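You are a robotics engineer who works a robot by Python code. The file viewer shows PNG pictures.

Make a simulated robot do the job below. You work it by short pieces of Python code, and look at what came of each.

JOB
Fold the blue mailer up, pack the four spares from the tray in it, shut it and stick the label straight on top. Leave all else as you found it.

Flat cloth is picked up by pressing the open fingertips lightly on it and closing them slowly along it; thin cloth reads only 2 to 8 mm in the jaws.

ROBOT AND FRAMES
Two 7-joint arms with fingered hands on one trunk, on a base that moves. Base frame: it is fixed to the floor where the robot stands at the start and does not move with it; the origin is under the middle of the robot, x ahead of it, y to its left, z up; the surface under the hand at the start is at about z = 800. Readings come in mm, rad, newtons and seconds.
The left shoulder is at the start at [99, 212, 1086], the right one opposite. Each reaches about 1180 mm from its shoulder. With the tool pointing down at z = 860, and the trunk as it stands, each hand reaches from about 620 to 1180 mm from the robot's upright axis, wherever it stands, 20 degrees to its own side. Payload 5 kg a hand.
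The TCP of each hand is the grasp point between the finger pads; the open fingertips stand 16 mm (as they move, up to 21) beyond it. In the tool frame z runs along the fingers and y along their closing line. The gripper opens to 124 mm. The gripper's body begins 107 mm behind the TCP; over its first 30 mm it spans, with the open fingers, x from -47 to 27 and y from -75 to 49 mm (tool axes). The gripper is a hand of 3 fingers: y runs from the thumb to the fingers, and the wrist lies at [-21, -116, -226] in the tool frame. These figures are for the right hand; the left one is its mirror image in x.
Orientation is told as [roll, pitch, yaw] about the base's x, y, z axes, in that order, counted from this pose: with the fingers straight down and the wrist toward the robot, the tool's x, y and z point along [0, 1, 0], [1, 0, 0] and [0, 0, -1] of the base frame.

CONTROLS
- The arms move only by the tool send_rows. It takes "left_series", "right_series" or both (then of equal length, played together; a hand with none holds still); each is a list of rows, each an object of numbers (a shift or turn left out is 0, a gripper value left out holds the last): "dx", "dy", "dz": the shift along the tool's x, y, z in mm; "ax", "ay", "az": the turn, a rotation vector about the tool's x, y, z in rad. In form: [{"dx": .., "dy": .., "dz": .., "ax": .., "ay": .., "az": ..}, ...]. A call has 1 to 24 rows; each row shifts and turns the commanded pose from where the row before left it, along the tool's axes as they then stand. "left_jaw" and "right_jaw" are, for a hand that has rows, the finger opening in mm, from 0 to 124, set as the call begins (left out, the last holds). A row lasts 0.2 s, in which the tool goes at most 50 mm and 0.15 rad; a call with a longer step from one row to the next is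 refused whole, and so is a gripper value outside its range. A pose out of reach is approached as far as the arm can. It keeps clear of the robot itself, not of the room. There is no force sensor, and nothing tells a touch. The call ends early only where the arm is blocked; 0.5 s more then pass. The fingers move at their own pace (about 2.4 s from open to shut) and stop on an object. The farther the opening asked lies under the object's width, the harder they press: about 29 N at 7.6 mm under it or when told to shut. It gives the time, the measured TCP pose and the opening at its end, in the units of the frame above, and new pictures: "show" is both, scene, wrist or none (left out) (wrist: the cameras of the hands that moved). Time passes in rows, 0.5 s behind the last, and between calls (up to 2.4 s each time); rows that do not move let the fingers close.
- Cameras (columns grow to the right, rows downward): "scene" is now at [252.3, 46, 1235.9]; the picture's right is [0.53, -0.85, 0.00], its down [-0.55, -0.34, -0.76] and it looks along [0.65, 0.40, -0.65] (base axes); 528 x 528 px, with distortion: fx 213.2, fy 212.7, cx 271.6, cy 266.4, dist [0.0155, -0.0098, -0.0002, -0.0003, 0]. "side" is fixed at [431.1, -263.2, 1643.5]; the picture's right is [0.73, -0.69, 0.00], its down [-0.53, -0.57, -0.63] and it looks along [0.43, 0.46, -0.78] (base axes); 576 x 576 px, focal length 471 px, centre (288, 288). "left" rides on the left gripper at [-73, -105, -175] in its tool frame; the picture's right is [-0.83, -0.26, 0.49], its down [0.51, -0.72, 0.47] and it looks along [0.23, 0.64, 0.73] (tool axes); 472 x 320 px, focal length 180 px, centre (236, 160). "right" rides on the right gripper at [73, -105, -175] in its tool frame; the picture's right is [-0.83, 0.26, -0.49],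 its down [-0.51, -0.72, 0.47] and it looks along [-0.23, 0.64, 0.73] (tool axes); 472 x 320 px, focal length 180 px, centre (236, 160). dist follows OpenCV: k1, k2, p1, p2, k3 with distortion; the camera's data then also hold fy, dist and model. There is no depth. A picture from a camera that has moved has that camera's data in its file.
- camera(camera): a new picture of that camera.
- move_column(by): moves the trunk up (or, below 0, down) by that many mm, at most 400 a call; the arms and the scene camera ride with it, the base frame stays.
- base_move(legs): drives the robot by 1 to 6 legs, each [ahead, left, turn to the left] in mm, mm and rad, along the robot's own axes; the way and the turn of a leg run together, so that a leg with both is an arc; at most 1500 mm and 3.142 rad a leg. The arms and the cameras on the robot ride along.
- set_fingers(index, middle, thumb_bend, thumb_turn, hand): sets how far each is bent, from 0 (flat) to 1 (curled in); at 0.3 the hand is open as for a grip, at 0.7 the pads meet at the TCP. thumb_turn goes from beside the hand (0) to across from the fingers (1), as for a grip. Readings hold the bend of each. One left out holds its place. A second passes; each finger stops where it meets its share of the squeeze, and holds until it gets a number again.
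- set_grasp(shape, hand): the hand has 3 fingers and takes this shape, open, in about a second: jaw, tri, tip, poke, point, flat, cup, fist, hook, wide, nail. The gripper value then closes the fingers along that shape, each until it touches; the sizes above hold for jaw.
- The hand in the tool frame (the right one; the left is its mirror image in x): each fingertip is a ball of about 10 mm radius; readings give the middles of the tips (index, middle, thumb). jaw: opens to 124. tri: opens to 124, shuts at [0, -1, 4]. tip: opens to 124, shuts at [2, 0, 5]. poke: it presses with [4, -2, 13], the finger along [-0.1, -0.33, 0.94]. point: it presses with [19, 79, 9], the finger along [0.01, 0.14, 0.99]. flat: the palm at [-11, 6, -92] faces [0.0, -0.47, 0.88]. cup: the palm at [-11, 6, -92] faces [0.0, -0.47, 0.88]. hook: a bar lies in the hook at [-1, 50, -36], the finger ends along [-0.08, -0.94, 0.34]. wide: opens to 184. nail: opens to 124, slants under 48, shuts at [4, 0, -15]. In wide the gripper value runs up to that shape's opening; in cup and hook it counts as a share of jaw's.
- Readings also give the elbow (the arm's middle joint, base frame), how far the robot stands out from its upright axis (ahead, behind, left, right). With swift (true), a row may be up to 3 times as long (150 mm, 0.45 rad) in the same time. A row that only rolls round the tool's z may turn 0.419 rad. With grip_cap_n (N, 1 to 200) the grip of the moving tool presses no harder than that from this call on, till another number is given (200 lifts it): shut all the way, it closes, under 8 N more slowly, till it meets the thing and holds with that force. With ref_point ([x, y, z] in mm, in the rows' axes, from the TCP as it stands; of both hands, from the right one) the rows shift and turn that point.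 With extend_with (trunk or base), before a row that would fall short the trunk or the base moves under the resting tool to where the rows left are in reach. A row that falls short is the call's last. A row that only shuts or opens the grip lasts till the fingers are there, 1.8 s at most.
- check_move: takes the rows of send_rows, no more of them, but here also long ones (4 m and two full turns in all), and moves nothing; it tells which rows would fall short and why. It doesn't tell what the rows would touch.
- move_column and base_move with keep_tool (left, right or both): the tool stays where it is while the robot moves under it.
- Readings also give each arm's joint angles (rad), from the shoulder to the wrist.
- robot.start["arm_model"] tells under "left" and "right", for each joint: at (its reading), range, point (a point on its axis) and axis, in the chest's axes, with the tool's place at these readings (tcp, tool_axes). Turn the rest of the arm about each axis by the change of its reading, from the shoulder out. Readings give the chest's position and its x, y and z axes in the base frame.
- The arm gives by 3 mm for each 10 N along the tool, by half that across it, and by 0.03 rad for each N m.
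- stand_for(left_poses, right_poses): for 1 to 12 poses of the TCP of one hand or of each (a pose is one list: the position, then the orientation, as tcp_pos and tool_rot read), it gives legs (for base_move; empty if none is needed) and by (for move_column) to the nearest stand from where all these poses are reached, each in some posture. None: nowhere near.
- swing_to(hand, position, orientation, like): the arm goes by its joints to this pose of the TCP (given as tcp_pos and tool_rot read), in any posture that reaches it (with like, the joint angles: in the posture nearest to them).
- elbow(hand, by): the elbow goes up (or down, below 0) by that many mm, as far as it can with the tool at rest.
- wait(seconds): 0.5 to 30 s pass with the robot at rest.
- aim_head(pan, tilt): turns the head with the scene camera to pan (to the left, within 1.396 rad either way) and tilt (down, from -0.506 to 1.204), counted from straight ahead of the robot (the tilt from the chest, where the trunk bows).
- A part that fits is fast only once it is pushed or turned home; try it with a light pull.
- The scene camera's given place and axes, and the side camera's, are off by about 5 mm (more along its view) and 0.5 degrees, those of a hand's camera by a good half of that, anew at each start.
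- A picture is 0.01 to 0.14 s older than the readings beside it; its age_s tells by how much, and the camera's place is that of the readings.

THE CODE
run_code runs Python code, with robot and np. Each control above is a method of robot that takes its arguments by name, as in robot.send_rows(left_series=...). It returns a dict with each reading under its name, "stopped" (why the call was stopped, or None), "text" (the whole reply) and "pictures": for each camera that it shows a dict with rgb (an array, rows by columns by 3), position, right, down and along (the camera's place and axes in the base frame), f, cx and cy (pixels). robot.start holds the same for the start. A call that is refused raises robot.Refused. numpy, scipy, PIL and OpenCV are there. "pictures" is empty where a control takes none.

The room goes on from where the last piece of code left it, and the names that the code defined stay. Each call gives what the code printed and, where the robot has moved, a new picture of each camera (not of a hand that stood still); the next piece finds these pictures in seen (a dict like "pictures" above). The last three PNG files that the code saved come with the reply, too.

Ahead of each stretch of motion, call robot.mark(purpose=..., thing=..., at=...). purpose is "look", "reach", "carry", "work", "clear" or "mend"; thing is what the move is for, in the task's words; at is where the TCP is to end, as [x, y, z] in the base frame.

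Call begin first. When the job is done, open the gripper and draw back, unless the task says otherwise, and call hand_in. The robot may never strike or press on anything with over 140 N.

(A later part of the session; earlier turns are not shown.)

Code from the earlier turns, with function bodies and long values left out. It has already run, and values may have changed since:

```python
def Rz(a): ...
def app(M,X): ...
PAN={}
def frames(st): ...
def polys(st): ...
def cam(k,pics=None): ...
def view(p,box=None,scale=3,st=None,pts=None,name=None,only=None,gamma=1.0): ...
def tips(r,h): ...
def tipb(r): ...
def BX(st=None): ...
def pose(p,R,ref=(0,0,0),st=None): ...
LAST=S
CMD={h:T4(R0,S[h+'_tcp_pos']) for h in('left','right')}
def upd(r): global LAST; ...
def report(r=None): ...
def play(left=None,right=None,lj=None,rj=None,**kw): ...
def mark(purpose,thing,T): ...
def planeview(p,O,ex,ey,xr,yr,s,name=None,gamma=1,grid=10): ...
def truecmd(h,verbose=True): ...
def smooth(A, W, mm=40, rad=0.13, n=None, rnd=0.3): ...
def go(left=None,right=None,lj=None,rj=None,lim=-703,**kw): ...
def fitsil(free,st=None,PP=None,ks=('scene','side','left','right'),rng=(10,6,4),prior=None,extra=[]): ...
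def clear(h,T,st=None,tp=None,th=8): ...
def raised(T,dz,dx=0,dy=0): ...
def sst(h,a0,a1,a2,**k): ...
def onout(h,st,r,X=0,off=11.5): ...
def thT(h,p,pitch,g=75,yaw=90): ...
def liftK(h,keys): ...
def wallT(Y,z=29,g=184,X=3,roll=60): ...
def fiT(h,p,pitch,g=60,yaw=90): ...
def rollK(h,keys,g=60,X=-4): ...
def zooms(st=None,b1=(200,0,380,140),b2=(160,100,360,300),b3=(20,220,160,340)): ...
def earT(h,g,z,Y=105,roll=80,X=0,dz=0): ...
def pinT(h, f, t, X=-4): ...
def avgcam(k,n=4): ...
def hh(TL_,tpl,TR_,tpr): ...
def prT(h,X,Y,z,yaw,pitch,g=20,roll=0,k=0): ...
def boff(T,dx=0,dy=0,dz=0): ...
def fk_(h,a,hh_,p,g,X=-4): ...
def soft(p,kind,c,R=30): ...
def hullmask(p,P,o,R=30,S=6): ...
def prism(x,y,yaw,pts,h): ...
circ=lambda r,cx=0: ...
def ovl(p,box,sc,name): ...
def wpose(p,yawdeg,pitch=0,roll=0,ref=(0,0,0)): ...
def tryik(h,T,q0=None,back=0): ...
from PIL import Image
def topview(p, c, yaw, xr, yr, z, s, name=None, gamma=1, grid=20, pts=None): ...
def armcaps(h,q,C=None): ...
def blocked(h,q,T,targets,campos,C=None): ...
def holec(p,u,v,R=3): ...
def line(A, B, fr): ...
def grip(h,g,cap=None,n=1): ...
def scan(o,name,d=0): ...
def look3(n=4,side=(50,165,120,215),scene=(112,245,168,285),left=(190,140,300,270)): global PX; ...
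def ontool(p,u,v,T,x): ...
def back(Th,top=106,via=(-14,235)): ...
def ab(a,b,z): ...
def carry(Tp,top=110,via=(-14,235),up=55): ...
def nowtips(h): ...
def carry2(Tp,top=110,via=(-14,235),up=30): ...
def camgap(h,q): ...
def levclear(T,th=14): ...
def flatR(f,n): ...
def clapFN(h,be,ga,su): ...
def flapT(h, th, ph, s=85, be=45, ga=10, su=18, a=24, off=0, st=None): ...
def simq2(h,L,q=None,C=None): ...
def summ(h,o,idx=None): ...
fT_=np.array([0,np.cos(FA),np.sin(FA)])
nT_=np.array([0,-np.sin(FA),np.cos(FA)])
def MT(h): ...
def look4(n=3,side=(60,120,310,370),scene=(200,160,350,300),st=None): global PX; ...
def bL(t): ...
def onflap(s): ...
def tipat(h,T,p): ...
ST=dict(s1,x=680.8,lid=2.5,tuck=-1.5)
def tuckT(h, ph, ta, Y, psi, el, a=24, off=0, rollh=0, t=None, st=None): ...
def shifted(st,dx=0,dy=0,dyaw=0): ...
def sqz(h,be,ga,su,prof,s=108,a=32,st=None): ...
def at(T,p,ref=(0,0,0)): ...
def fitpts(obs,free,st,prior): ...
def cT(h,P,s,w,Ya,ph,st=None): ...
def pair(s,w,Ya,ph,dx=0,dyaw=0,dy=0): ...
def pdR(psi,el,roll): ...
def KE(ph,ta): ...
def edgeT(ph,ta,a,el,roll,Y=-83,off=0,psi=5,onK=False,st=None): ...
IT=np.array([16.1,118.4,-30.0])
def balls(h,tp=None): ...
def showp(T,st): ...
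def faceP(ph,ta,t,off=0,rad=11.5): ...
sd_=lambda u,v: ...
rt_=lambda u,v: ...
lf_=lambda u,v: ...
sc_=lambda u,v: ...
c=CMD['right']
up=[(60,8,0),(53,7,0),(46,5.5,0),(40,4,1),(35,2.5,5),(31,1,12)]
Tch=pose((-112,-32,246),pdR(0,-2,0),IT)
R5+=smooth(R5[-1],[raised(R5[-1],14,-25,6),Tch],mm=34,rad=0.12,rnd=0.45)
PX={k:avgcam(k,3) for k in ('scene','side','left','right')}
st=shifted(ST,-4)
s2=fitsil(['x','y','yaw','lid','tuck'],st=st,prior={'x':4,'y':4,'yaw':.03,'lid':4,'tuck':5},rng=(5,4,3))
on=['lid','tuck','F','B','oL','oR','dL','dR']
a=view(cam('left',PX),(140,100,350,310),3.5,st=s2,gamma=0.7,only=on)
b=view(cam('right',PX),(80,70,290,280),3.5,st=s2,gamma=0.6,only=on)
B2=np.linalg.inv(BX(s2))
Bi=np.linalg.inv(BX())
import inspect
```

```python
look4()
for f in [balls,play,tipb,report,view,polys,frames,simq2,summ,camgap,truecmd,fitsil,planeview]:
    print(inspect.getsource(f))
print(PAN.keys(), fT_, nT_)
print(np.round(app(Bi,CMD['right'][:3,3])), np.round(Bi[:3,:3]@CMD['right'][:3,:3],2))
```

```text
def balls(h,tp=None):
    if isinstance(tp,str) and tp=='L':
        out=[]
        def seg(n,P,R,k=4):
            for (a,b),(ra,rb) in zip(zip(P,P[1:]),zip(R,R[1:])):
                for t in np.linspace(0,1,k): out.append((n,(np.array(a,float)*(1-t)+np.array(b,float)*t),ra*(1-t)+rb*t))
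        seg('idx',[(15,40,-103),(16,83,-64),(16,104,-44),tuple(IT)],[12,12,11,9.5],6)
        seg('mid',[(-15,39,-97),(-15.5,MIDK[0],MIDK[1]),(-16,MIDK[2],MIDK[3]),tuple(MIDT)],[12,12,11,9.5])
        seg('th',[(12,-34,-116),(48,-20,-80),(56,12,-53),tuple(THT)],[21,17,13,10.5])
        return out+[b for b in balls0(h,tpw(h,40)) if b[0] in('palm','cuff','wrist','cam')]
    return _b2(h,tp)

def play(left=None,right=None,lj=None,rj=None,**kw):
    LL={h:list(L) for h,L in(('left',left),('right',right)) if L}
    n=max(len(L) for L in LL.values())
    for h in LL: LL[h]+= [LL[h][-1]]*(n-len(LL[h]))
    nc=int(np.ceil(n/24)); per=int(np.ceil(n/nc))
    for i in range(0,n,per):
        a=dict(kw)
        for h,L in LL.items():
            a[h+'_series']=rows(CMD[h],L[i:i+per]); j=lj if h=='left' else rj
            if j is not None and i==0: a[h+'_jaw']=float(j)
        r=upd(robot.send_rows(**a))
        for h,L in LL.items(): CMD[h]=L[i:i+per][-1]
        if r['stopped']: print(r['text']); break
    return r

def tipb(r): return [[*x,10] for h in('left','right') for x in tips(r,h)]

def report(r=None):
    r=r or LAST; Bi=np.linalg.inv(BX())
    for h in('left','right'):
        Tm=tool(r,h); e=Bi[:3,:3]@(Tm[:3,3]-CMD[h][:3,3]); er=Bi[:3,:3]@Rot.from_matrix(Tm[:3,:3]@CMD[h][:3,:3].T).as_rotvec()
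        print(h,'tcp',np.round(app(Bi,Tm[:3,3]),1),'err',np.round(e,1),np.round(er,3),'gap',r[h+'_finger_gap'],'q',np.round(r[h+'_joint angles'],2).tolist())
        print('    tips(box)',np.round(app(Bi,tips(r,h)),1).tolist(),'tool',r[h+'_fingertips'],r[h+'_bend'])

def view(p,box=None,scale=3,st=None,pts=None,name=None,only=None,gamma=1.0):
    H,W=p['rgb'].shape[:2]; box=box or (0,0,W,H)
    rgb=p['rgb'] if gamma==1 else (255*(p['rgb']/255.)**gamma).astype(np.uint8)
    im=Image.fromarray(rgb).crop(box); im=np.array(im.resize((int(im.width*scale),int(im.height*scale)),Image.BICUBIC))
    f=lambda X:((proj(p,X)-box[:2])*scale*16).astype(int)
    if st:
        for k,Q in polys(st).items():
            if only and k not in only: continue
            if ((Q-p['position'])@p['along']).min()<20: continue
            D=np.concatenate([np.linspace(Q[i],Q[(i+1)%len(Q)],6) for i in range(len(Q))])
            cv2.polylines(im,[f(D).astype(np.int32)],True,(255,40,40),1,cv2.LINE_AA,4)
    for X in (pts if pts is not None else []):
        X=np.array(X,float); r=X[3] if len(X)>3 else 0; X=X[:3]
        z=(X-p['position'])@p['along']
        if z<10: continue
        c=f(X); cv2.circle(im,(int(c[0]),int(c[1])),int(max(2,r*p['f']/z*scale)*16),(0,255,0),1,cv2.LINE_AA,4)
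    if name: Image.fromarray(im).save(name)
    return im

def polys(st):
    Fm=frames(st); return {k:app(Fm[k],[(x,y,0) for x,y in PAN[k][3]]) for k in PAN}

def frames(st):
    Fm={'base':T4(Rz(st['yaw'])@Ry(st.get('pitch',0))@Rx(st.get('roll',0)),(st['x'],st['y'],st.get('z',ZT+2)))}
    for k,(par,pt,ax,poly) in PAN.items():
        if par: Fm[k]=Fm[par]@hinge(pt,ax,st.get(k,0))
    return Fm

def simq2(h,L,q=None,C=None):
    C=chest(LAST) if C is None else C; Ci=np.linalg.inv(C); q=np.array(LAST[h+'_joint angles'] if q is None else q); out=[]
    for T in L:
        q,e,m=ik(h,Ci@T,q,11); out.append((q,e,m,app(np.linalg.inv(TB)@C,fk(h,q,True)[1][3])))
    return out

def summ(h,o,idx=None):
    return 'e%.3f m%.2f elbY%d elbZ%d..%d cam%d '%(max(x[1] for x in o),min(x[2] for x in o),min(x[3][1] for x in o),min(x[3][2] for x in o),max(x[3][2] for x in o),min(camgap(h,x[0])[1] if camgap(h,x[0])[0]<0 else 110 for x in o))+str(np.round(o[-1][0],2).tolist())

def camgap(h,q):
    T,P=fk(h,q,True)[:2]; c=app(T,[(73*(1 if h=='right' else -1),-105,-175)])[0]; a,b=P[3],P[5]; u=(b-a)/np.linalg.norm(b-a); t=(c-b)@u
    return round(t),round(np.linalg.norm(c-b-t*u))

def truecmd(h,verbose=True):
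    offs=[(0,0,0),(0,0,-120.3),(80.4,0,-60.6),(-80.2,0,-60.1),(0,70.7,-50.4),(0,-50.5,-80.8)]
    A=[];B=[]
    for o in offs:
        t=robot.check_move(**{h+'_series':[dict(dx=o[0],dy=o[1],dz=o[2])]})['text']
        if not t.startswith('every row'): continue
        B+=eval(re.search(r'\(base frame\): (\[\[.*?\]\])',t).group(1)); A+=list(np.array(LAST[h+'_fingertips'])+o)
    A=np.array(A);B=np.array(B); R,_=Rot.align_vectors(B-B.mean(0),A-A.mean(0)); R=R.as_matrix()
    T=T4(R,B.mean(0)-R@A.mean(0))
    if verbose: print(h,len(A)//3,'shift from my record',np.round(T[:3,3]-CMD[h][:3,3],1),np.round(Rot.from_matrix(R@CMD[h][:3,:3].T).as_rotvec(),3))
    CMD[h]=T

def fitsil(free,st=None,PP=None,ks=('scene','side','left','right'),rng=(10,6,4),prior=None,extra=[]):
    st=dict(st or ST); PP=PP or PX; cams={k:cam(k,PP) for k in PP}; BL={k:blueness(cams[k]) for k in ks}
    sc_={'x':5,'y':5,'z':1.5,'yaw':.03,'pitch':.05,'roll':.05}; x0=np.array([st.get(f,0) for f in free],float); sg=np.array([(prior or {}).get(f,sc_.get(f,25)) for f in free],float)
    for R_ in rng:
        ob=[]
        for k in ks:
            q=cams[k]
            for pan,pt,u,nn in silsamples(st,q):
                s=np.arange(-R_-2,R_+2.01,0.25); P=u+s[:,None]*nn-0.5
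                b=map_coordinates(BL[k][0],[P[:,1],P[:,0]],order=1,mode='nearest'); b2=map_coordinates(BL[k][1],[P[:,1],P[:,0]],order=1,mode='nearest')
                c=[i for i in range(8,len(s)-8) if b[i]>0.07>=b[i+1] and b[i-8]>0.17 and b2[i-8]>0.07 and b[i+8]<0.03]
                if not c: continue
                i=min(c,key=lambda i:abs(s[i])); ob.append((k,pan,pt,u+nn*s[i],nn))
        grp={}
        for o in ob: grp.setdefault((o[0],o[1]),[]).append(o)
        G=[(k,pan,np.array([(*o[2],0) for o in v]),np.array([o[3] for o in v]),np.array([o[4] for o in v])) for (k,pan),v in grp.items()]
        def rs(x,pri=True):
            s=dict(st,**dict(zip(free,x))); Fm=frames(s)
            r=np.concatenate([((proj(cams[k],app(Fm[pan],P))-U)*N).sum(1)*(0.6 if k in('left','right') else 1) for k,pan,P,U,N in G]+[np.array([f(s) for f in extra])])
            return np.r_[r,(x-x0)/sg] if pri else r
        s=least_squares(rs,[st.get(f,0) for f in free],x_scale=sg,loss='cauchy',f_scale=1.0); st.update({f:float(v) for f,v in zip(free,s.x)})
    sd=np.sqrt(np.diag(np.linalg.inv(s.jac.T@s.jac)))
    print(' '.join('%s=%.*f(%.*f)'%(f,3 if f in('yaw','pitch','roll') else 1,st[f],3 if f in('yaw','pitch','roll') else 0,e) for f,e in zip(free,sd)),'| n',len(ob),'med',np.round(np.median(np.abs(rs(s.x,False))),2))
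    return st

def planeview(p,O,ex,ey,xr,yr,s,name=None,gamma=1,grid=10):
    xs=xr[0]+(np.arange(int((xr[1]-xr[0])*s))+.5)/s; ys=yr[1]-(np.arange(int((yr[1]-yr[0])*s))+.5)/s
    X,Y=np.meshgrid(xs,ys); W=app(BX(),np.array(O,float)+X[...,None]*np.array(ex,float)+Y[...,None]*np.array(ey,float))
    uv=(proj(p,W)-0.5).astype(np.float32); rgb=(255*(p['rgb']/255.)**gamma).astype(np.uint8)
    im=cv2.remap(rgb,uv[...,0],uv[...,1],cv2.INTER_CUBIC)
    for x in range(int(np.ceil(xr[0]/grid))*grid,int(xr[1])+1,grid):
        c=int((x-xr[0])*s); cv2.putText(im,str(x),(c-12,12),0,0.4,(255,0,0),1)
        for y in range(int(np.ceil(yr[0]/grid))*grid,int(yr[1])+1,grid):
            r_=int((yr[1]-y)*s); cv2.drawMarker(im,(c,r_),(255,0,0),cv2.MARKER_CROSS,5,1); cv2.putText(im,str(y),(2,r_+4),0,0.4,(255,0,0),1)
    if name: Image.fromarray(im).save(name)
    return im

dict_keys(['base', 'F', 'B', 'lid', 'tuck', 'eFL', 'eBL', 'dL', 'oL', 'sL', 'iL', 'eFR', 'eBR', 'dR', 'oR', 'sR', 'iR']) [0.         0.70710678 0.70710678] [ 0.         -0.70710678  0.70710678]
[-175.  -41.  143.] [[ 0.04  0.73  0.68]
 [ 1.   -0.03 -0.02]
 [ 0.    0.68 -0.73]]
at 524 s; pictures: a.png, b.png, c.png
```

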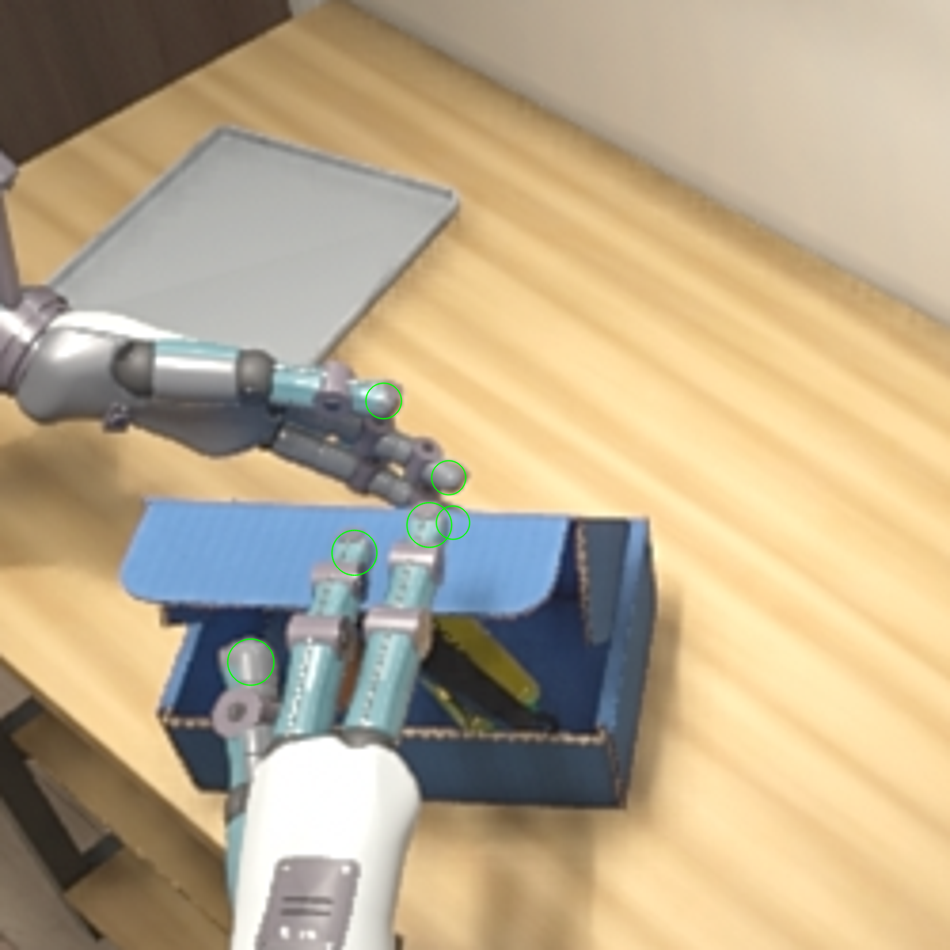

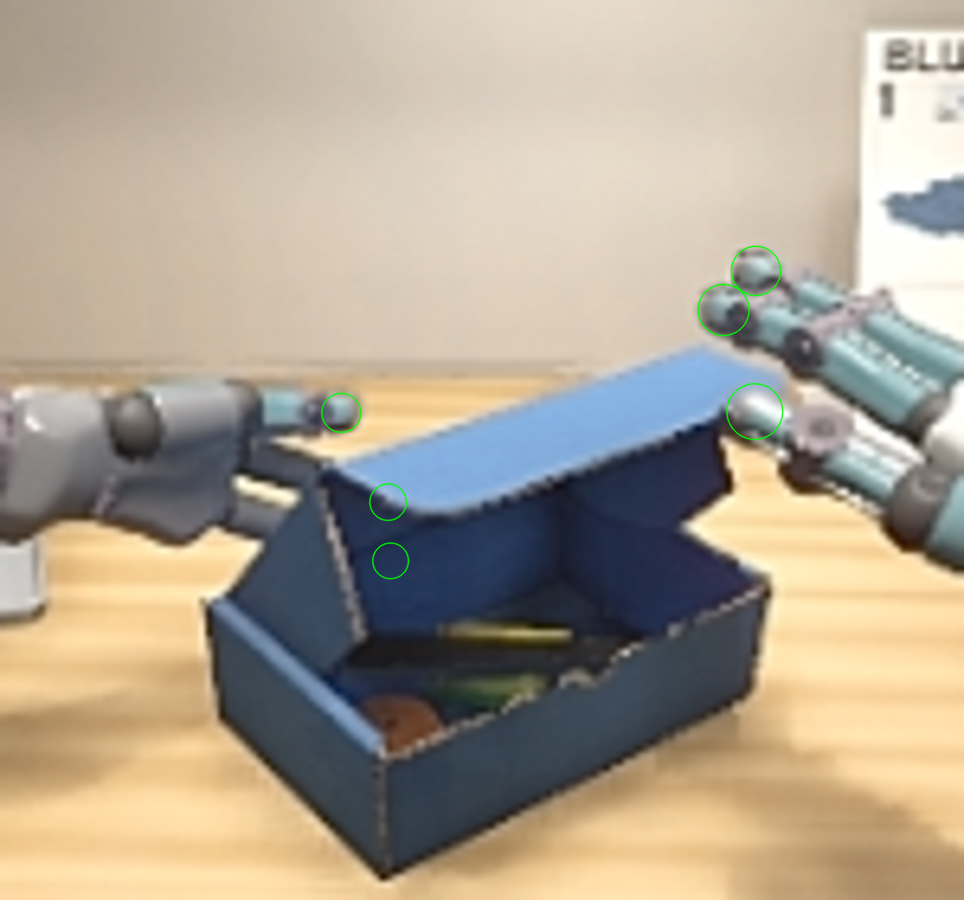

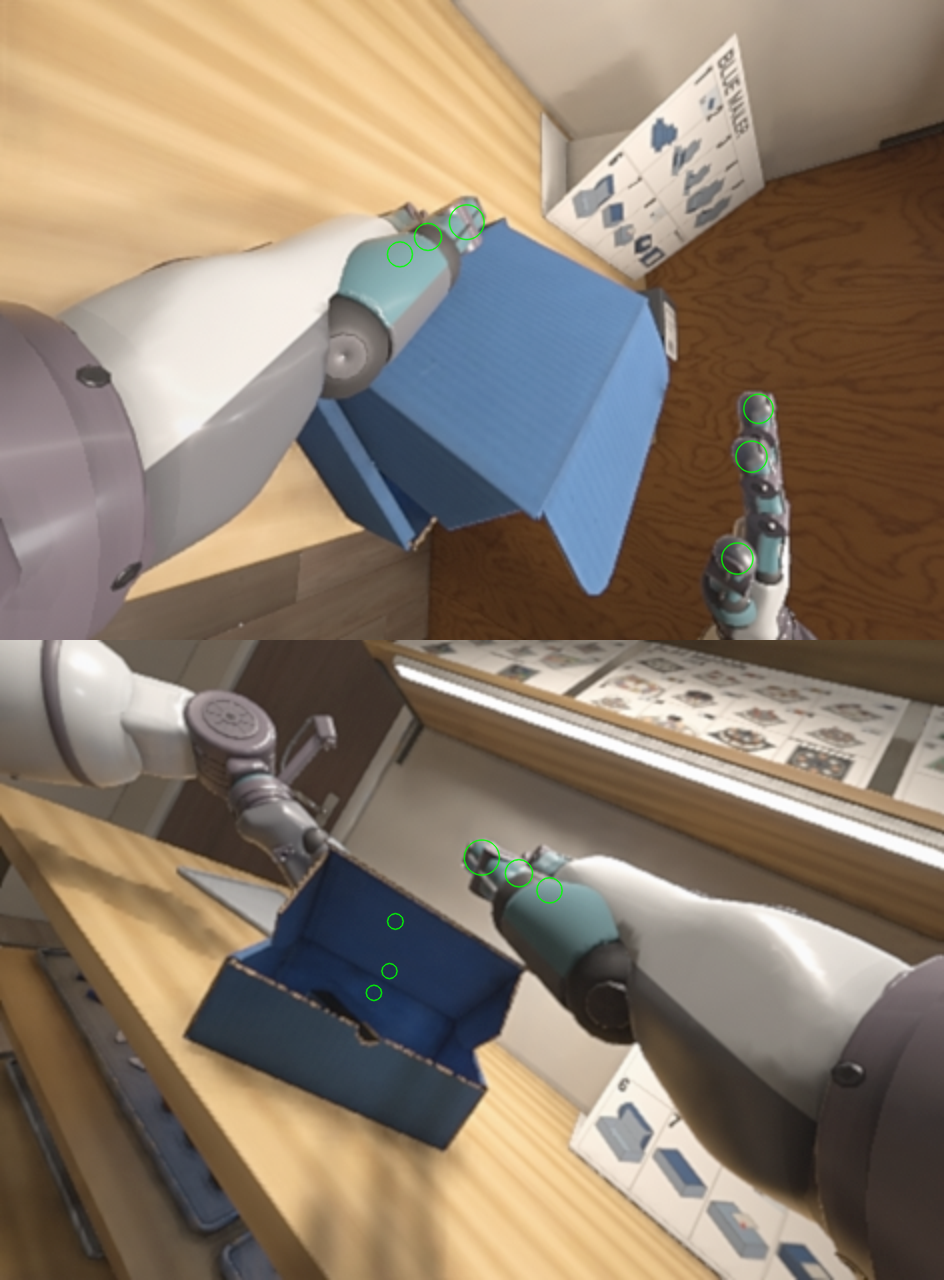

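```python
from scipy.optimize import minimize
def simtuck(path,mu=0.35,kl=5.7,kt=5.7,fl=25,cx=1.1,cz=0.7,gap=3,verbose=False):
    ph,ta=43.,43.; phm,tam=70.,94.; out=[]; prev=None; N=0; d=np.zeros(2); r=np.pi/180
    def geo(ph,ta,c):
        K,E=KE(ph,ta); A=(ph+ta)*r; v=np.array([-np.sin(A),np.cos(A)]); m=np.array([np.cos(A),np.sin(A)]); return (c-K)@v,(c-K)@m-11.5,A
    P=np.concatenate([np.linspace(a,b,max(2,int(np.linalg.norm(np.subtract(b,a))/1.0)),endpoint=False) for a,b in zip(path,path[1:])]+[[path[-1]]])
    for c0 in P:
        c0=c0-np.array([gap if N>1.0 else gap*N,0])
        ps=0.55*(phm-9)+4.5; ts=0.55*(tam-9)-3.7
        def en(x):
            c=c0+x[2:]; t,g,A=geo(x[0],x[1],c)
            e=0.5*kl*r*(x[0]-ps)**2+0.5*kt*r*(x[1]-ts)**2+fl*r*np.sqrt((x[0]-ph)**2+1e-3)+0.5*x[2]**2/cx+0.5*x[3]**2/cz+0.5*20*min(g,0)**2
            if prev is not None: e+=mu*N*np.sqrt(((t+11.5*A)-prev)**2+1e-3)
            return e
        s=minimize(en,[ph,ta,*d],method='BFGS'); ph,ta=s.x[:2]; d=s.x[2:]; t,g,A=geo(ph,ta,c0+d); N=-20*min(g,0); prev=t+11.5*A
        phm=max(phm,ph); tam=max(tam,ta); K,E=KE(ph,ta); out.append((*c0,ph,ta,t,N,*E))
    return np.array(out)
def plan(seq,t0):
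    out=[]
    for ph,ta,dt,push in seq:
        A=np.radians(ph+ta); t=t0-11.5*(A-np.radians(86))+dt
        out.append(faceP(ph,ta,t,-push))
    return out
for t0 in (62,52):
    seq=[(43,43,0,-2),(52,52,0,1),(57,62,0,3),(60,75,-2,5),(60,90,-3,8),(61,100,-3,10),(66,101,-3,10),(72,99,-3,10)]
    pth=plan(seq,t0); print(t0,np.round(pth).tolist())
    for mu,kl in((0.2,5.7),(0.35,5.7),(0.35,4),(0.5,5.7)):
        o=simtuck(pth,mu,kl); print(' mu',mu,'kl',kl)
        for x in o[::14].tolist()+[o[-1].tolist()]: print('    ',np.round(x,0).astype(int).tolist(),end='')
        print()
```

```text
62 [[-87.0, 204.0], [-101.0, 165.0], [-102.0, 139.0], [-93.0, 121.0], [-79.0, 114.0], [-70.0, 109.0], [-72.0, 97.0], [-74.0, 82.0]]
 mu 0.2 kl 5.7
     [-87, 204, 42, 43, 63, 0, -92, 193]     [-93, 191, 45, 48, 63, 0, -97, 180]     [-98, 178, 49, 50, 61, 1, -104, 166]     [-103, 164, 53, 51, 60, 1, -109, 152]     [-104, 150, 57, 54, 56, 1, -112, 136]     [-103, 137, 61, 55, 50, 1, -116, 119]     [-98, 124, 67, 56, 37, 2, -119, 99]     [-86, 116, 74, 50, 17, 2, -124, 78]     [-73, 109, 82, 42, -3, 3, -129, 62]     [-75, 95, 87, 41, -5, 2, -127, 42]     [-77, 82, 92, 42, -4, 2, -123, 26]
 mu 0.35 kl 5.7
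     [-87, 204, 42, 43, 63, 0, -92, 193]     [-93, 191, 45, 48, 63, 0, -97, 180]     [-98, 178, 49, 50, 62, 1, -103, 166]     [-103, 164, 52, 52, 60, 1, -108, 152]     [-104, 150, 56, 56, 58, 1, -111, 137]     [-103, 137, 60, 59, 53, 2, -113, 120]     [-98, 124, 64, 63, 44, 3, -113, 101]     [-86, 116, 66, 76, 36, 5, -103, 85]     [-73, 109, 66, 93, 32, 9, -85, 73]     [-75, 95, 72, 93, 31, 9, -83, 58]     [-77, 82, 77, 91, 31, 9, -84, 45]
 mu 0.35 kl 4
     [-87, 204, 43, 43, 62, 0, -93, 192]     [-93, 191, 45, 47, 62, 0, -98, 180]     [-98, 178, 49, 49, 60, 1, -104, 166]     [-103, 164, 53, 50, 59, 1, -109, 152]     [-104, 150, 57, 52, 55, 1, -114, 136]     [-103, 137, 62, 54, 49, 1, -117, 119]     [-98, 124, 68, 54, 37, 2, -120, 98]     [-86, 116, 75, 49, 17, 2, -124, 78]     [-73, 109, 82, 42, -3, 2, -129, 61]     [-75, 95, 87, 41, -5, 2, -126, 41]     [-77, 82, 92, 42, -5, 1, -122, 24]
 mu 0.5 kl 5.7
     [-87, 204, 42, 43, 63, 0, -92, 193]     [-93, 191, 45, 48, 63, 0, -97, 180]     [-98, 178, 49, 50, 62, 1, -103, 166]     [-103, 164, 52, 52, 60, 1, -108, 152]     [-104, 150, 55, 56, 58, 1, -110, 137]     [-103, 137, 58, 62, 56, 2, -110, 122]     [-98, 124, 60, 71, 53, 3, -104, 107]     [-86, 116, 60, 85, 50, 5, -92, 96]     [-73, 109, 61, 100, 47, 7, -77, 87]     [-75, 95, 66, 101, 46, 7, -76, 72]     [-77, 82, 71, 99, 45, 7, -77, 59]
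52 [[-77.0, 204.0], [-91.0, 168.0], [-93.0, 144.0], [-86.0, 128.0], [-74.0, 122.0], [-67.0, 118.0], [-69.0, 106.0], [-73.0, 92.0]]
 mu 0.2 kl 5.7
     [-77, 204, 42, 43, 53, 0, -92, 193]     [-83, 191, 45, 48, 53, 1, -98, 179]     [-89, 177, 50, 49, 51, 1, -105, 164]     [-94, 164, 54, 51, 49, 1, -110, 148]     [-96, 149, 58, 53, 44, 1, -115, 131]     [-92, 136, 64, 53, 34, 2, -119, 111]     [-84, 126, 71, 50, 17, 2, -124, 91]     [-71, 119, 78, 42, -3, 3, -129, 75]     [-73, 104, 84, 41, -6, 2, -129, 54]     [-76, 92, 88, 41, -5, 2, -126, 38]
 mu 0.35 kl 5.7
     [-77, 204, 42, 43, 53, 0, -92, 193]     [-83, 191, 45, 48, 53, 1, -98, 179]     [-89, 177, 49, 50, 51, 1, -104, 164]     [-94, 164, 53, 52, 50, 1, -110, 148]     [-96, 149, 58, 55, 46, 2, -113, 131]     [-92, 136, 63, 57, 37, 2, -116, 111]     [-84, 126, 70, 54, 19, 3, -121, 90]     [-71, 119, 78, 42, -2, 3, -129, 76]     [-73, 104, 84, 41, -5, 3, -129, 55]     [-76, 92, 89, 41, -6, 2, -126, 37]
 mu 0.35 kl 4
     [-77, 204, 43, 43, 52, 0, -93, 192]     [-83, 191, 46, 47, 52, 0, -99, 179]     [-89, 177, 50, 49, 50, 1, -105, 164]     [-94, 164, 54, 50, 48, 1, -111, 148]     [-96, 149, 59, 52, 43, 1, -116, 131]     [-92, 136, 65, 52, 33, 2, -120, 111]     [-84, 126, 71, 49, 17, 2, -124, 91]     [-71, 119, 78, 42, -3, 2, -129, 75]     [-73, 104, 84, 41, -6, 2, -128, 53]     [-76, 92, 89, 42, -6, 1, -125, 36]
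 mu 0.5 kl 5.7
     [-77, 204, 42, 43, 53, 0, -92, 193]     [-83, 191, 45, 48, 53, 1, -98, 179]     [-89, 177, 49, 50, 51, 1, -104, 164]     [-94, 164, 53, 52, 50, 1, -109, 149]     [-96, 149, 57, 57, 48, 2, -111, 131]     [-92, 136, 59, 66, 45, 3, -108, 114]     [-84, 126, 60, 79, 41, 5, -98, 99]     [-71, 119, 60, 96, 38, 8, -81, 88]     [-73, 104, 66, 98, 36, 8, -80, 73]     [-76, 92, 71, 96, 36, 8, -81, 59]
at 524 s; pictures: none, as the robot has not moved
```

```python
def Fclear(o):
    d=[]
    for x in o:
        K,E=KE(x[2],x[3]); K=K-(0,2); E=E-(0,2); P=np.array([-82.5,78.5]); u=(E-K)/68; s=np.clip((P-K)@u,0,68); q=K+u*s
        if E[0]<-80: d.append((np.linalg.norm(P-q)-3) if (E[1]>78.5 or E[0]<-85) else -9)
    return min(d)
for t0 in (58,50):
    seq=[(43,43,0,-2),(53,49,0,1),(61,55,0,3),(67,63,0,4),(69,72,0,6),(67.5,80,0,8),(63,87,0,9),(59.5,94,0,10),(59,101,0,11),(66,101,0,11),(72,99,0,11)]
    pth=plan(seq,t0); print(t0,np.round(pth).tolist())
    for mu,kl in((0.25,5.7),(0.35,5.7),(0.35,4.3),(0.35,8),(0.6,5.7)):
        o=simtuck(pth,mu,kl); print(' mu',mu,'kl',kl,'Fclear %.1f'%Fclear(o))
        idx=[np.argmin(np.linalg.norm(o[:,:2]+(3*(i>1),0)-p,axis=1)) for i,p in enumerate(pth)]
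        print('    ',' '.join('%d/%d t%d N%d|'%tuple(np.round(o[i,2:6])) for i in idx[1:]))
```

```text
58 [[-83.0, 204.0], [-99.0, 166.0], [-105.0, 135.0], [-104.0, 110.0], [-97.0, 98.0], [-89.0, 98.0], [-82.0, 107.0], [-74.0, 114.0], [-67.0, 114.0], [-70.0, 97.0], [-73.0, 83.0]]
 mu 0.25 kl 5.7 Fclear -2.9
     52/50 t57 N1| 61/55 t54 N1| 68/61 t50 N2| 72/66 t43 N3| 78/55 t24 N3| 79/48 t12 N2| 79/44 t2 N2| 80/41 t-5 N3| 87/40 t-7 N2| 92/41 t-6 N2|
 mu 0.35 kl 5.7 Fclear 4.7
     52/50 t57 N1| 61/55 t54 N1| 68/62 t51 N2| 70/71 t48 N3| 69/79 t46 N4| 64/86 t45 N5| 61/93 t44 N7| 60/101 t42 N7| 67/101 t41 N7| 72/99 t41 N7|
 mu 0.35 kl 4.3 Fclear -2.7
     53/49 t57 N1| 62/53 t53 N1| 69/59 t49 N2| 75/60 t38 N3| 79/53 t23 N3| 79/47 t11 N2| 79/44 t2 N2| 80/41 t-5 N2| 87/41 t-7 N2| 92/41 t-6 N1|
 mu 0.35 kl 8 Fclear 5.9
     52/51 t58 N1| 61/57 t56 N1| 67/64 t53 N2| 69/73 t51 N3| 67/81 t49 N4| 63/88 t48 N5| 59/95 t48 N6| 58/102 t46 N7| 65/102 t45 N7| 71/100 t45 N7|
 mu 0.6 kl 5.7 Fclear 5.3
     52/50 t57 N1| 61/55 t54 N1| 67/62 t51 N2| 70/71 t49 N3| 68/80 t47 N4| 64/87 t47 N5| 60/94 t46 N6| 59/101 t44 N7| 66/101 t43 N7| 72/99 t42 N7|
50 [[-75.0, 204.0], [-91.0, 168.0], [-98.0, 138.0], [-98.0, 115.0], [-92.0, 104.0], [-85.0, 105.0], [-78.0, 114.0], [-70.0, 121.0], [-64.0, 121.0], [-69.0, 105.0], [-72.0, 91.0]]
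 mu 0.25 kl 5.7 Fclear -2.9
     53/49 t49 N1| 62/54 t46 N1| 68/59 t42 N2| 74/58 t30 N3| 78/52 t17 N3| 77/46 t8 N2| 76/43 t0 N2| 77/40 t-6 N3| 84/40 t-8 N2| 89/41 t-7 N2|
 mu 0.35 kl 5.7 Fclear -9.0
     53/49 t49 N1| 62/54 t46 N1| 68/61 t43 N2| 70/69 t40 N4| 69/77 t37 N5| 65/84 t36 N6| 61/91 t35 N8| 60/98 t34 N9| 67/97 t33 N9| 73/95 t32 N9|
 mu 0.35 kl 4.3 Fclear -2.7
     53/49 t49 N1| 62/52 t45 N1| 69/57 t40 N2| 75/55 t29 N2| 78/50 t17 N2| 78/45 t7 N2| 77/43 t0 N2| 77/40 t-6 N2| 84/41 t-8 N2| 89/41 t-7 N1|
 mu 0.35 kl 8 Fclear 7.1
     52/50 t50 N1| 61/56 t47 N2| 67/63 t44 N3| 69/72 t42 N4| 68/80 t41 N5| 63/86 t40 N6| 60/93 t39 N7| 59/100 t38 N8| 65/100 t37 N8| 71/98 t36 N8|
 mu 0.6 kl 5.7 Fclear 6.7
     53/49 t49 N1| 61/54 t46 N1| 68/61 t43 N2| 70/70 t41 N4| 68/78 t39 N5| 64/85 t39 N6| 60/92 t38 N7| 59/99 t37 N8| 66/99 t35 N8| 72/97 t35 N8|
at 524 s; pictures: none, as the robot has not moved
```

```python
def rot2(a): return np.array([[np.cos(a),-np.sin(a)],[np.sin(a),np.cos(a)]])
def simV(path,mu=0.35,kl=5.7,kt=5.7,fl=25,cx=1.0,cz=0.5,err=(0,0),BL=((5,10),(4,-11)),step=1.5):
    # path rows: X,z of TCP, ez(deg); balls given as (tool z, tool y)
    r=np.pi/180; x=np.array([43.,43.,0,0]); phm,tam=70.,94.; out=[]; con=[]
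    P=np.concatenate([np.linspace(a,b,max(2,int(np.linalg.norm(np.subtract(b,a))/step)),endpoint=False) for a,b in zip(path,path[1:])]+[[path[-1]]])
    def tf(x):
        p=x[0]*r; A=(x[0]+x[1])*r; return np.array([76.6-150*np.sin(p),75+150*np.cos(p)]),np.array([[-np.sin(A),np.cos(A)],[np.cos(A),np.sin(A)]])
    for c0 in P:
        Rh=rot2(c0[2]*r); ps=0.55*(phm-9)+4.5; ts=0.55*(tam-9)-3.7; ph=x[0]; c=c0[:2]+err
        def gaps(x):
            K,M=tf(x); o=[]
            for b in BL:
                q=M@(c+x[2:]+Rh@b-K); s=min(max(q[0],0),66.5); d=q-(s,0); n=np.hypot(*d); o.append((n-11.5,s,d/n))
            return o
        def en(x):
            e=0.5*kl*r*(x[0]-ps)**2+0.5*kt*r*(x[1]-ts)**2+fl*r*np.sqrt((x[0]-ph)**2+1e-3)+0.5*x[2]**2/cx+0.5*x[3]**2/cz
            for g,s,n in gaps(x): e+=0.5*8*min(g,0)**2
            K,M=tf(x)
            for N,pt,phd,tg in con: e+=mu*N*np.sqrt((((c+x[2:]+Rh@phd)-(K+M.T@pt))@tg)**2+2e-3)
            return e
        x=minimize(en,x,method='BFGS').x; K,M=tf(x); con=[]; Ns=[]
        for g,s,n in gaps(x):
            N=-8*min(g,0); Ns+=[N,s]
            if N>0:
                pt=np.array([s,0])+1.5*n; w=K+M.T@pt; nw=M.T@n; con.append((N,pt,Rh.T@(w-c-x[2:]),np.array([-nw[1],nw[0]])))
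        phm=max(phm,x[0]); tam=max(tam,x[1]); out.append((*c0[:2],x[0],x[1],*Ns,*(K+68*M[0]),*x[2:]))
    return np.array(out)
def vpose(ph,ta,ez,push=(0,0)):
    # TCP (X,z) with finger ball on the face and thumb ball on the edge
    K,E=KE(ph,ta); K=K-(0,2); A=np.radians(ph+ta); v=np.array([-np.sin(A),np.cos(A)]); m=np.array([np.cos(A),np.sin(A)]); Rh=rot2(np.radians(ez)); dL=Rh@np.array([-1,-21]); a,b=dL@v,11.5+dL@m
    tU=66.5+np.sqrt(max(11.5**2-b*b,0))-a if b<11.5 else 66.5-21-11.5*np.arcsin(min(1,(b-11.5)/21))
    tU=min(tU,66.5); U=K+v*tU+m*11.5; return np.r_[U-Rh@np.array([5,10])+push,ez]
for ez in(-22,-30):
  pth=[vpose(43,43,ez,(-15,0)),vpose(43,43,ez,(1,0)),vpose(48,54,ez,(2,-1)),vpose(53,70,ez,(3,-1)),vpose(56,86,ez,(4,-1)),vpose(58,100,ez,(5,-1)),vpose(64,101,-42,(6,-1)),vpose(70,100,-50,(6,-1))]
  print(ez,np.round(pth).tolist())
  for kw in (dict(),dict(mu=0.2),dict(kl=4),dict(err=(-4,0)),dict(err=(4,0)),dict(err=(0,4)),dict(err=(0,-4))):
    o=simV(pth,**kw); idx=[np.argmin(np.linalg.norm(o[:,:2]-p[:2],axis=1)) for p in pth]
    print('   ',kw,' '.join('%d/%d U%.1f@%d L%.1f|'%tuple(o[i,2:7]) for i in idx[1:]),np.round(o[-1,8:10]))
```

```text
-22 [[-115.0, 193.0, -22.0], [-99.0, 193.0, -22.0], [-106.0, 165.0, -22.0], [-105.0, 134.0, -22.0], [-95.0, 114.0, -22.0], [-81.0, 109.0, -22.0], [-84.0, 100.0, -42.0], [-87.0, 88.0, -50.0]]
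    {} 41/45 U0.2@66 L0.0| 47/55 U1.7@63 L0.8| 52/70 U2.9@60 L0.9| 55/85 U4.3@56 L0.0| 54/100 U5.8@53 L0.0| 60/101 U6.3@49 L0.0| 66/100 U6.4@47 L0.0| [-77.  69.]
    {'mu': 0.2} 41/45 U0.2@66 L0.0| 47/55 U1.6@63 L0.8| 52/70 U2.8@60 L1.0| 55/85 U4.2@55 L0.3| 55/99 U5.9@52 L0.0| 60/100 U6.4@47 L0.0| 66/99 U6.5@45 L0.0| [-77.  68.]
    {'kl': 4} 42/44 U0.4@66 L0.4| 47/55 U1.7@63 L0.9| 52/70 U3.0@60 L1.1| 55/85 U4.3@56 L0.0| 55/99 U5.9@53 L0.0| 60/101 U6.3@48 L0.0| 66/99 U6.5@46 L0.0| [-77.  68.]
    {'err': (-4, 0)} 41/45 U0.2@66 L0.0| 49/51 U0.7@64 L0.0| 54/66 U2.6@60 L0.9| 56/81 U3.9@56 L0.0| 55/95 U5.6@53 L0.0| 61/96 U6.0@49 L0.0| 66/95 U6.1@47 L0.0| [-82.  69.]
    {'err': (4, 0)} 40/48 U0.9@66 L0.7| 46/59 U2.4@63 L1.3| 51/74 U3.3@59 L0.8| 54/89 U4.8@55 L0.0| 54/104 U6.0@53 L0.0| 59/105 U6.5@48 L0.0| 65/104 U6.7@46 L0.0| [-71.  69.]
    {'err': (0, 4)} 41/43 U0.0@66 L0.0| 47/53 U1.3@64 L0.5| 52/68 U2.9@60 L1.0| 54/84 U4.2@56 L0.0| 53/98 U5.7@53 L0.0| 58/100 U6.2@49 L0.0| 64/99 U6.4@47 L0.0| [-77.  73.]
    {'err': (0, -4)} 38/42 U0.1@66 L0.0| 38/43 U0.0@66 L0.0| 38/43 U0.0@66 L0.0| 38/43 U0.0@58 L0.0| 38/43 U0.0@44 L0.0| 38/43 U0.0@42 L0.0| 38/43 U0.0@43 L0.0| [-83. 204.]
-30 [[-115.0, 195.0, -30.0], [-99.0, 195.0, -30.0], [-106.0, 166.0, -30.0], [-105.0, 136.0, -30.0], [-94.0, 118.0, -30.0], [-82.0, 111.0, -30.0], [-84.0, 100.0, -42.0], [-87.0, 88.0, -50.0]]
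    {} 41/45 U0.2@66 L0.0| 47/55 U1.6@62 L0.7| 52/70 U2.7@58 L0.6| 55/85 U4.5@54 L0.0| 55/99 U6.0@51 L0.0| 60/101 U6.4@48 L0.0| 66/99 U6.5@46 L0.0| [-77.  68.]
    {'mu': 0.2} 42/45 U0.2@66 L0.0| 47/55 U1.5@62 L0.7| 52/70 U2.6@58 L0.9| 55/85 U4.3@52 L0.4| 56/98 U6.3@49 L0.0| 61/100 U6.6@46 L0.0| 67/99 U6.8@44 L0.0| [-78.  66.]
    {'kl': 4} 42/44 U0.2@65 L0.2| 47/55 U1.6@62 L0.9| 52/70 U2.8@58 L0.7| 55/85 U4.5@53 L0.0| 55/99 U6.1@50 L0.0| 61/100 U6.4@47 L0.0| 66/99 U6.6@45 L0.0| [-77.  68.]
    {'err': (-4, 0)} 41/45 U0.3@66 L0.0| 49/51 U0.7@63 L0.0| 54/66 U2.4@59 L0.6| 56/82 U4.1@54 L0.0| 55/95 U5.8@51 L0.0| 61/96 U6.1@48 L0.0| 67/95 U6.2@46 L0.0| [-82.  68.]
    {'err': (4, 0)} 40/48 U0.9@64 L0.7| 46/59 U2.2@61 L1.1| 51/74 U3.1@57 L0.5| 54/89 U5.0@53 L0.0| 54/103 U6.3@51 L0.0| 60/105 U6.6@48 L0.0| 66/104 U6.8@46 L0.0| [-72.  69.]
    {'err': (0, 4)} 41/43 U0.0@66 L0.0| 47/53 U1.3@62 L0.5| 51/68 U2.6@58 L0.7| 54/84 U4.4@54 L0.0| 53/98 U5.9@51 L0.0| 59/100 U6.3@48 L0.0| 65/99 U6.4@46 L0.0| [-78.  73.]
    {'err': (0, -4)} 37/42 U0.1@66 L0.0| 37/43 U0.0@66 L0.0| 37/43 U0.0@66 L0.0| 37/43 U0.0@56 L0.0| 37/43 U0.0@43 L0.0| 37/43 U0.0@42 L0.0| 37/43 U0.0@43 L0.0| [-83. 204.]
at 524 s; pictures: none, as the robot has not moved
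```

```python
def vR(ez,psi=0):
    e=np.radians(ez); z=np.array([np.cos(e),0,np.sin(e)]); x=np.array([0,1.,0]); return Rz(np.radians(psi))@np.stack([x,np.cross(z,x),z],1)
def vT(p,Y=3,st=None,psi=0): return pose((p[0],Y,p[1]),vR(p[2],psi),st=st)
pth=[(-120,203,-28)]+[vpose(43,43,-28,(1,0)),vpose(48,54,-28,(2,-1)),vpose(53,70,-28,(3,-1)),vpose(56,86,-28,(4,-1)),vpose(58,100,-28,(5,-1)),vpose(64,101,-42,(6,-1)),vpose(70,100,-50,(6,-1))]
q=None; A=CMD['right']
for p in pth:
    T=vT(p); o=simq2('right',smooth(A,[T]),q); q=o[-1][0]; A=T; print(np.round(p),summ('right',o))
print(clear('right',CMD['right'],tp=124,th=40))
view(cam('side',PX),(80,230,250,345),6,name='a.png',st=ST,pts=tipb(LAST),gamma=0.8); view(cam('scene',PX),(222,200,335,300),9,name='b.png',st=ST,pts=tipb(LAST),gamma=0.8)
a=view(cam('left',PX),(140,90,400,320),4,st=ST,pts=tipb(LAST),gamma=0.8); b=view(cam('right',PX),(60,60,320,270),4,st=ST,pts=tipb(LAST),gamma=0.8); Image.fromarray(np.vstack([a,b])).save('c.png')
```

```text
[-120  203  -28] e0.000 m0.32 elbY-604 elbZ44..117 cam110 [1.26, 0.89, -0.6, 2.18, 0.31, -0.37, 0.8]
[-99. 194. -28.] e0.000 m0.38 elbY-539 elbZ36..36 cam110 [1.28, 0.85, -0.63, 2.14, 0.29, -0.36, 0.78]
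[-106.  166.  -28.] e0.000 m0.38 elbY-538 elbZ20..20 cam110 [1.21, 0.85, -0.61, 2.14, 0.25, -0.32, 0.78]
[-105.  135.  -28.] e0.000 m0.40 elbY-531 elbZ2..2 cam110 [1.15, 0.82, -0.6, 2.11, 0.21, -0.28, 0.77]
[-95. 117. -28.] e0.000 m0.43 elbY-521 elbZ-8..-8 cam110 [1.14, 0.79, -0.61, 2.08, 0.19, -0.26, 0.75]
[-82. 111. -28.] e0.000 m0.46 elbY-512 elbZ-12..-12 cam110 [1.15, 0.77, -0.62, 2.05, 0.18, -0.25, 0.75]
[-84. 100. -42.] e0.000 m0.44 elbY-551 elbZ29..70 cam110 [1.41, 0.89, -0.86, 2.07, 0.41, -0.45, 0.74]
[-87.  88. -50.] e0.000 m0.44 elbY-558 elbZ89..106 cam110 [1.54, 0.92, -0.97, 2.07, 0.57, -0.56, 0.68]
tuck:idxD+28,idxT+28
at 524 s; pictures: a.png, b.png, c.png
```

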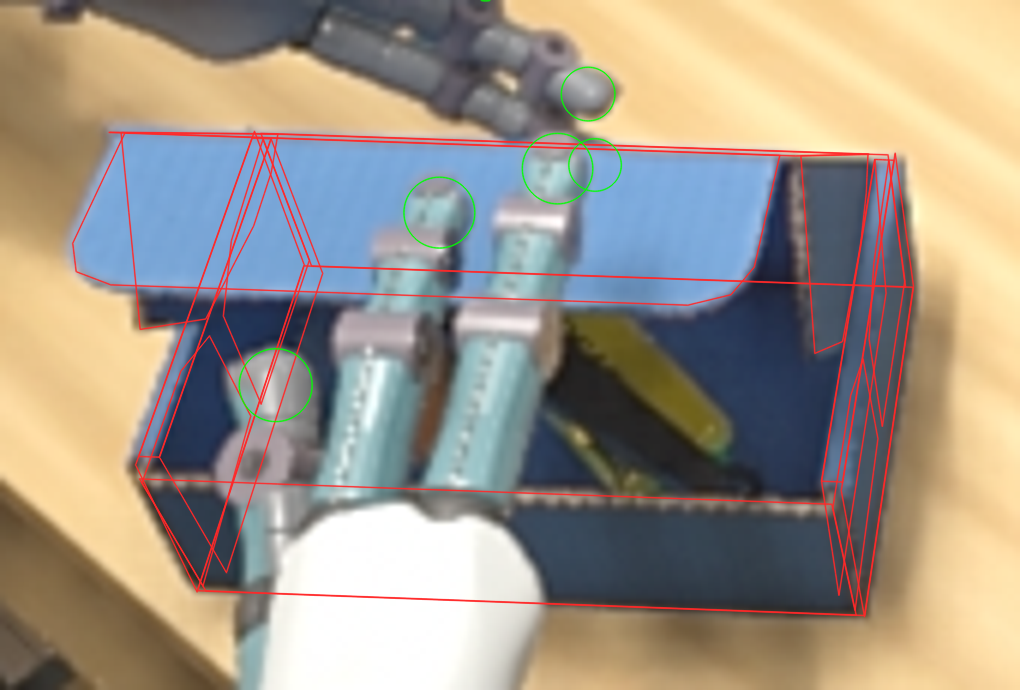

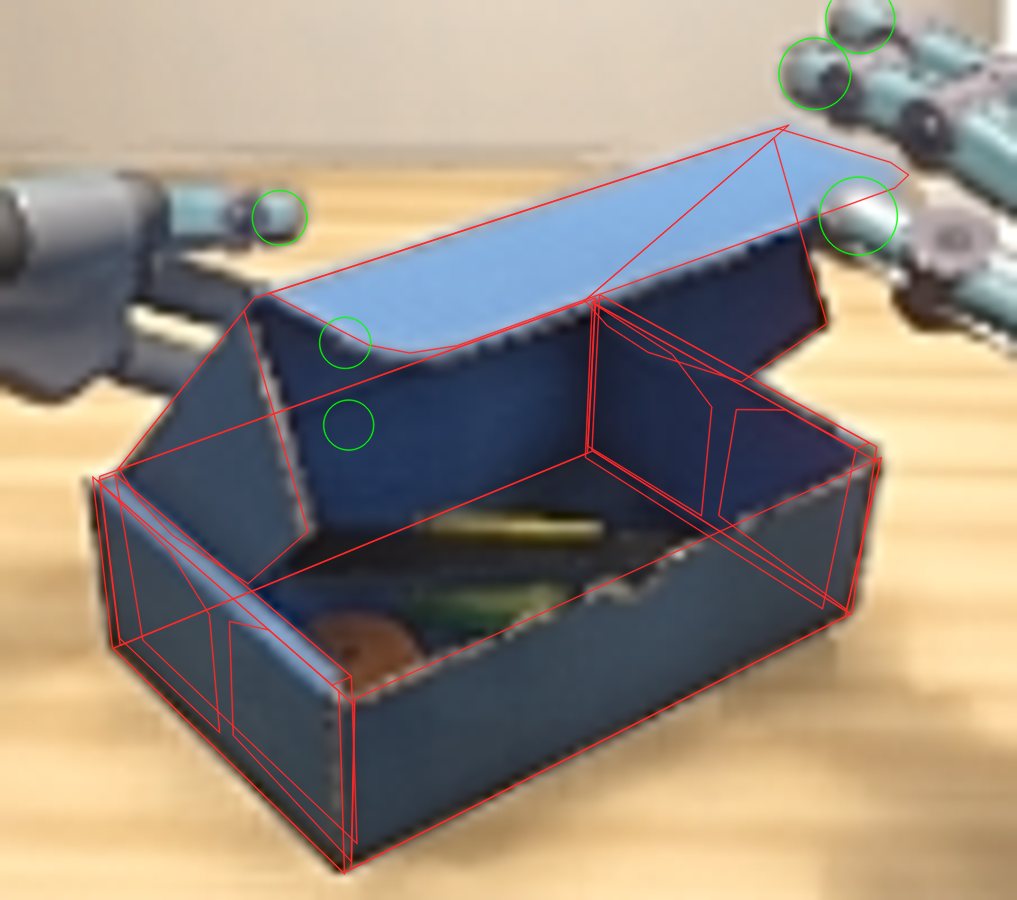

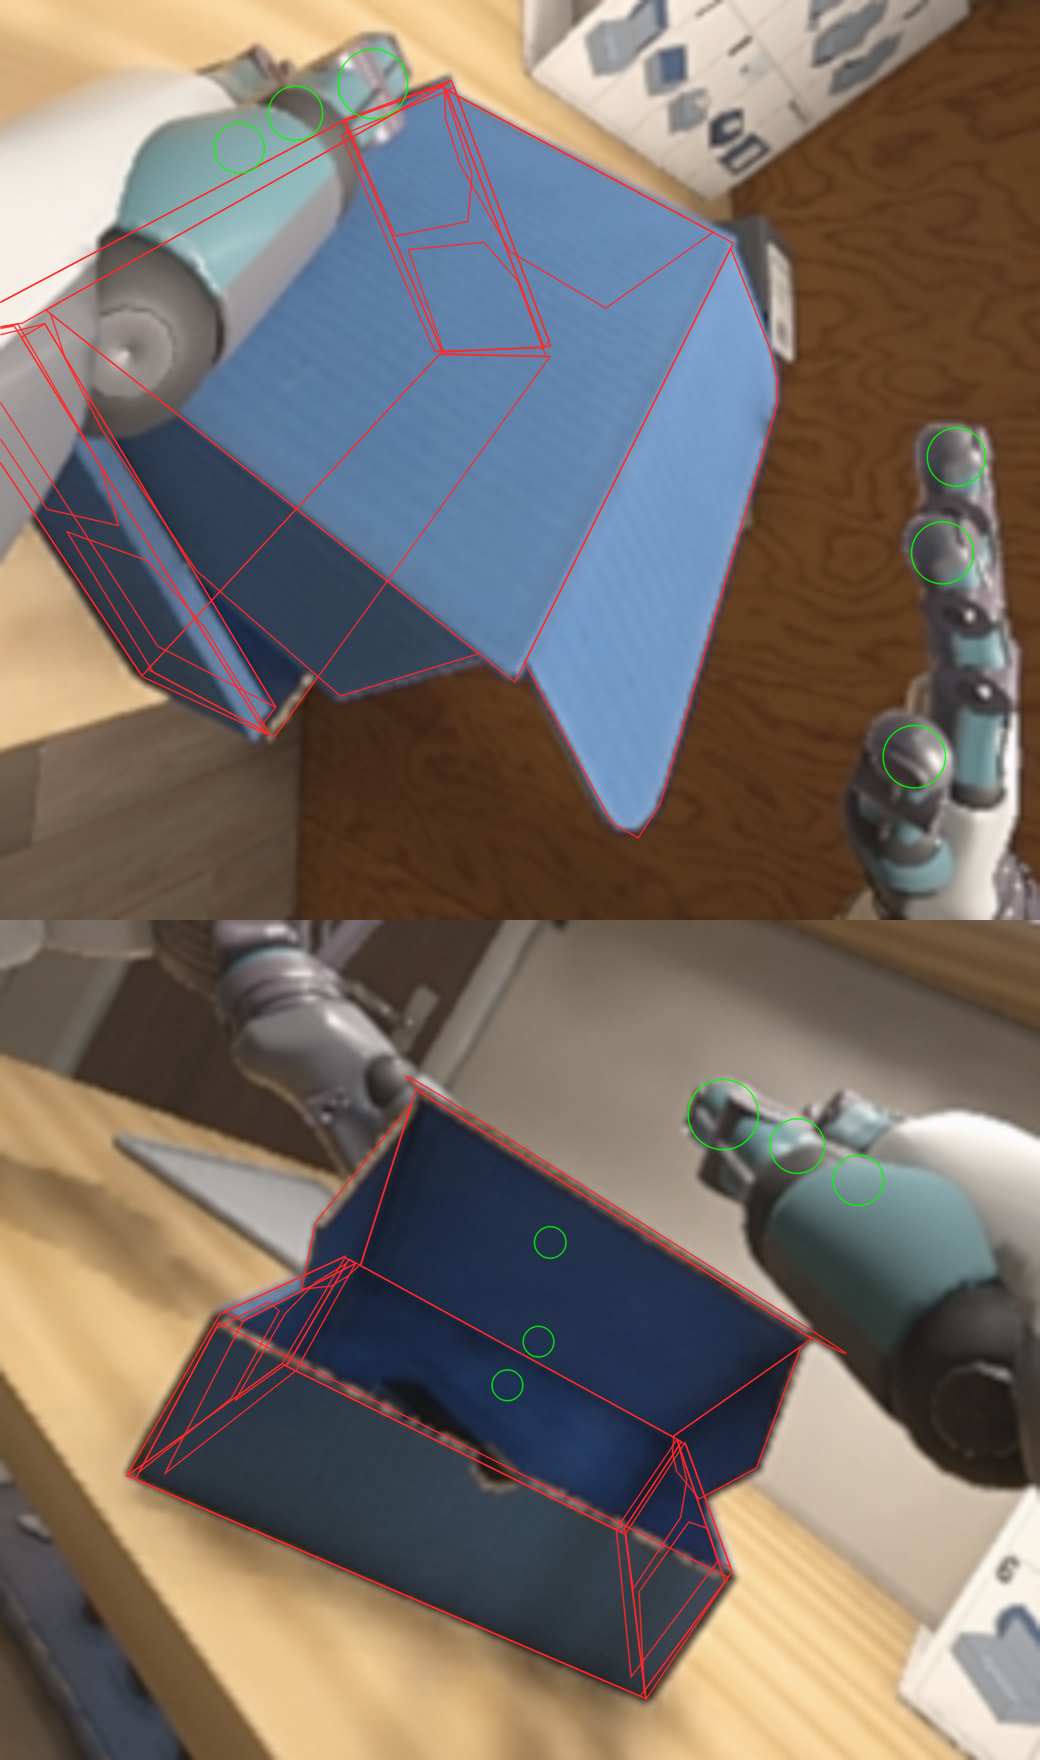

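```python
T=vT((-117,202,-28))
mark('reach','blue mailer lid tuck',T)
upd(robot.set_grasp(shape='jaw',hand='right'))
fr=np.linspace(0,1,12)[1:]; fr=0.5-0.5*np.cos(np.pi*fr)
L=line(CMD['right'],T,fr)
r=go(right=L,rj=0); report(); look4(side=(80,200,260,350),scene=(222,190,345,300),st=ST)
```

```text
right elbow y min/end -618 -550
right elbow now [-410. -552.   43.]
left tcp [  2.   62.6 130.4] err [-0.1  2.  -0.7] [ 0.002 -0.003 -0.003] gap 119.2 q [1.54, 0.61, -0.66, 1.57, 1.68, -1.13, 1.22]
    tips(box) [[95.5, -3.1, 84.8], [89.5, -0.6, 50.7], [96.2, 23.4, 144.5]] tool [[-15.5, 117.7, -32.3], [15.0, 131.3, -23.1], [-50.7, 68.8, -57.6]] [0.01, 0.0, 0.7, 0.0]
right tcp [-116.9    2.   203.4] err [ 0.1 -1.   1.4] [-0.001 -0.008 -0.008] gap 48.8 q [1.26, 0.88, -0.6, 2.18, 0.29, -0.37, 0.8]
    tips(box) [[-98.5, 10.7, 228.1], [-97.4, -13.3, 229.7], [-130.0, 1.6, 169.6]] tool [[8.8, 30.4, 4.8], [-15.2, 32.4, 5.2], [-0.4, -36.0, 4.0]] [0.56, 0.55, 0.54, 1.0]
at 529 s; pictures: scene, right, side, a.png, b.png, c.png
```

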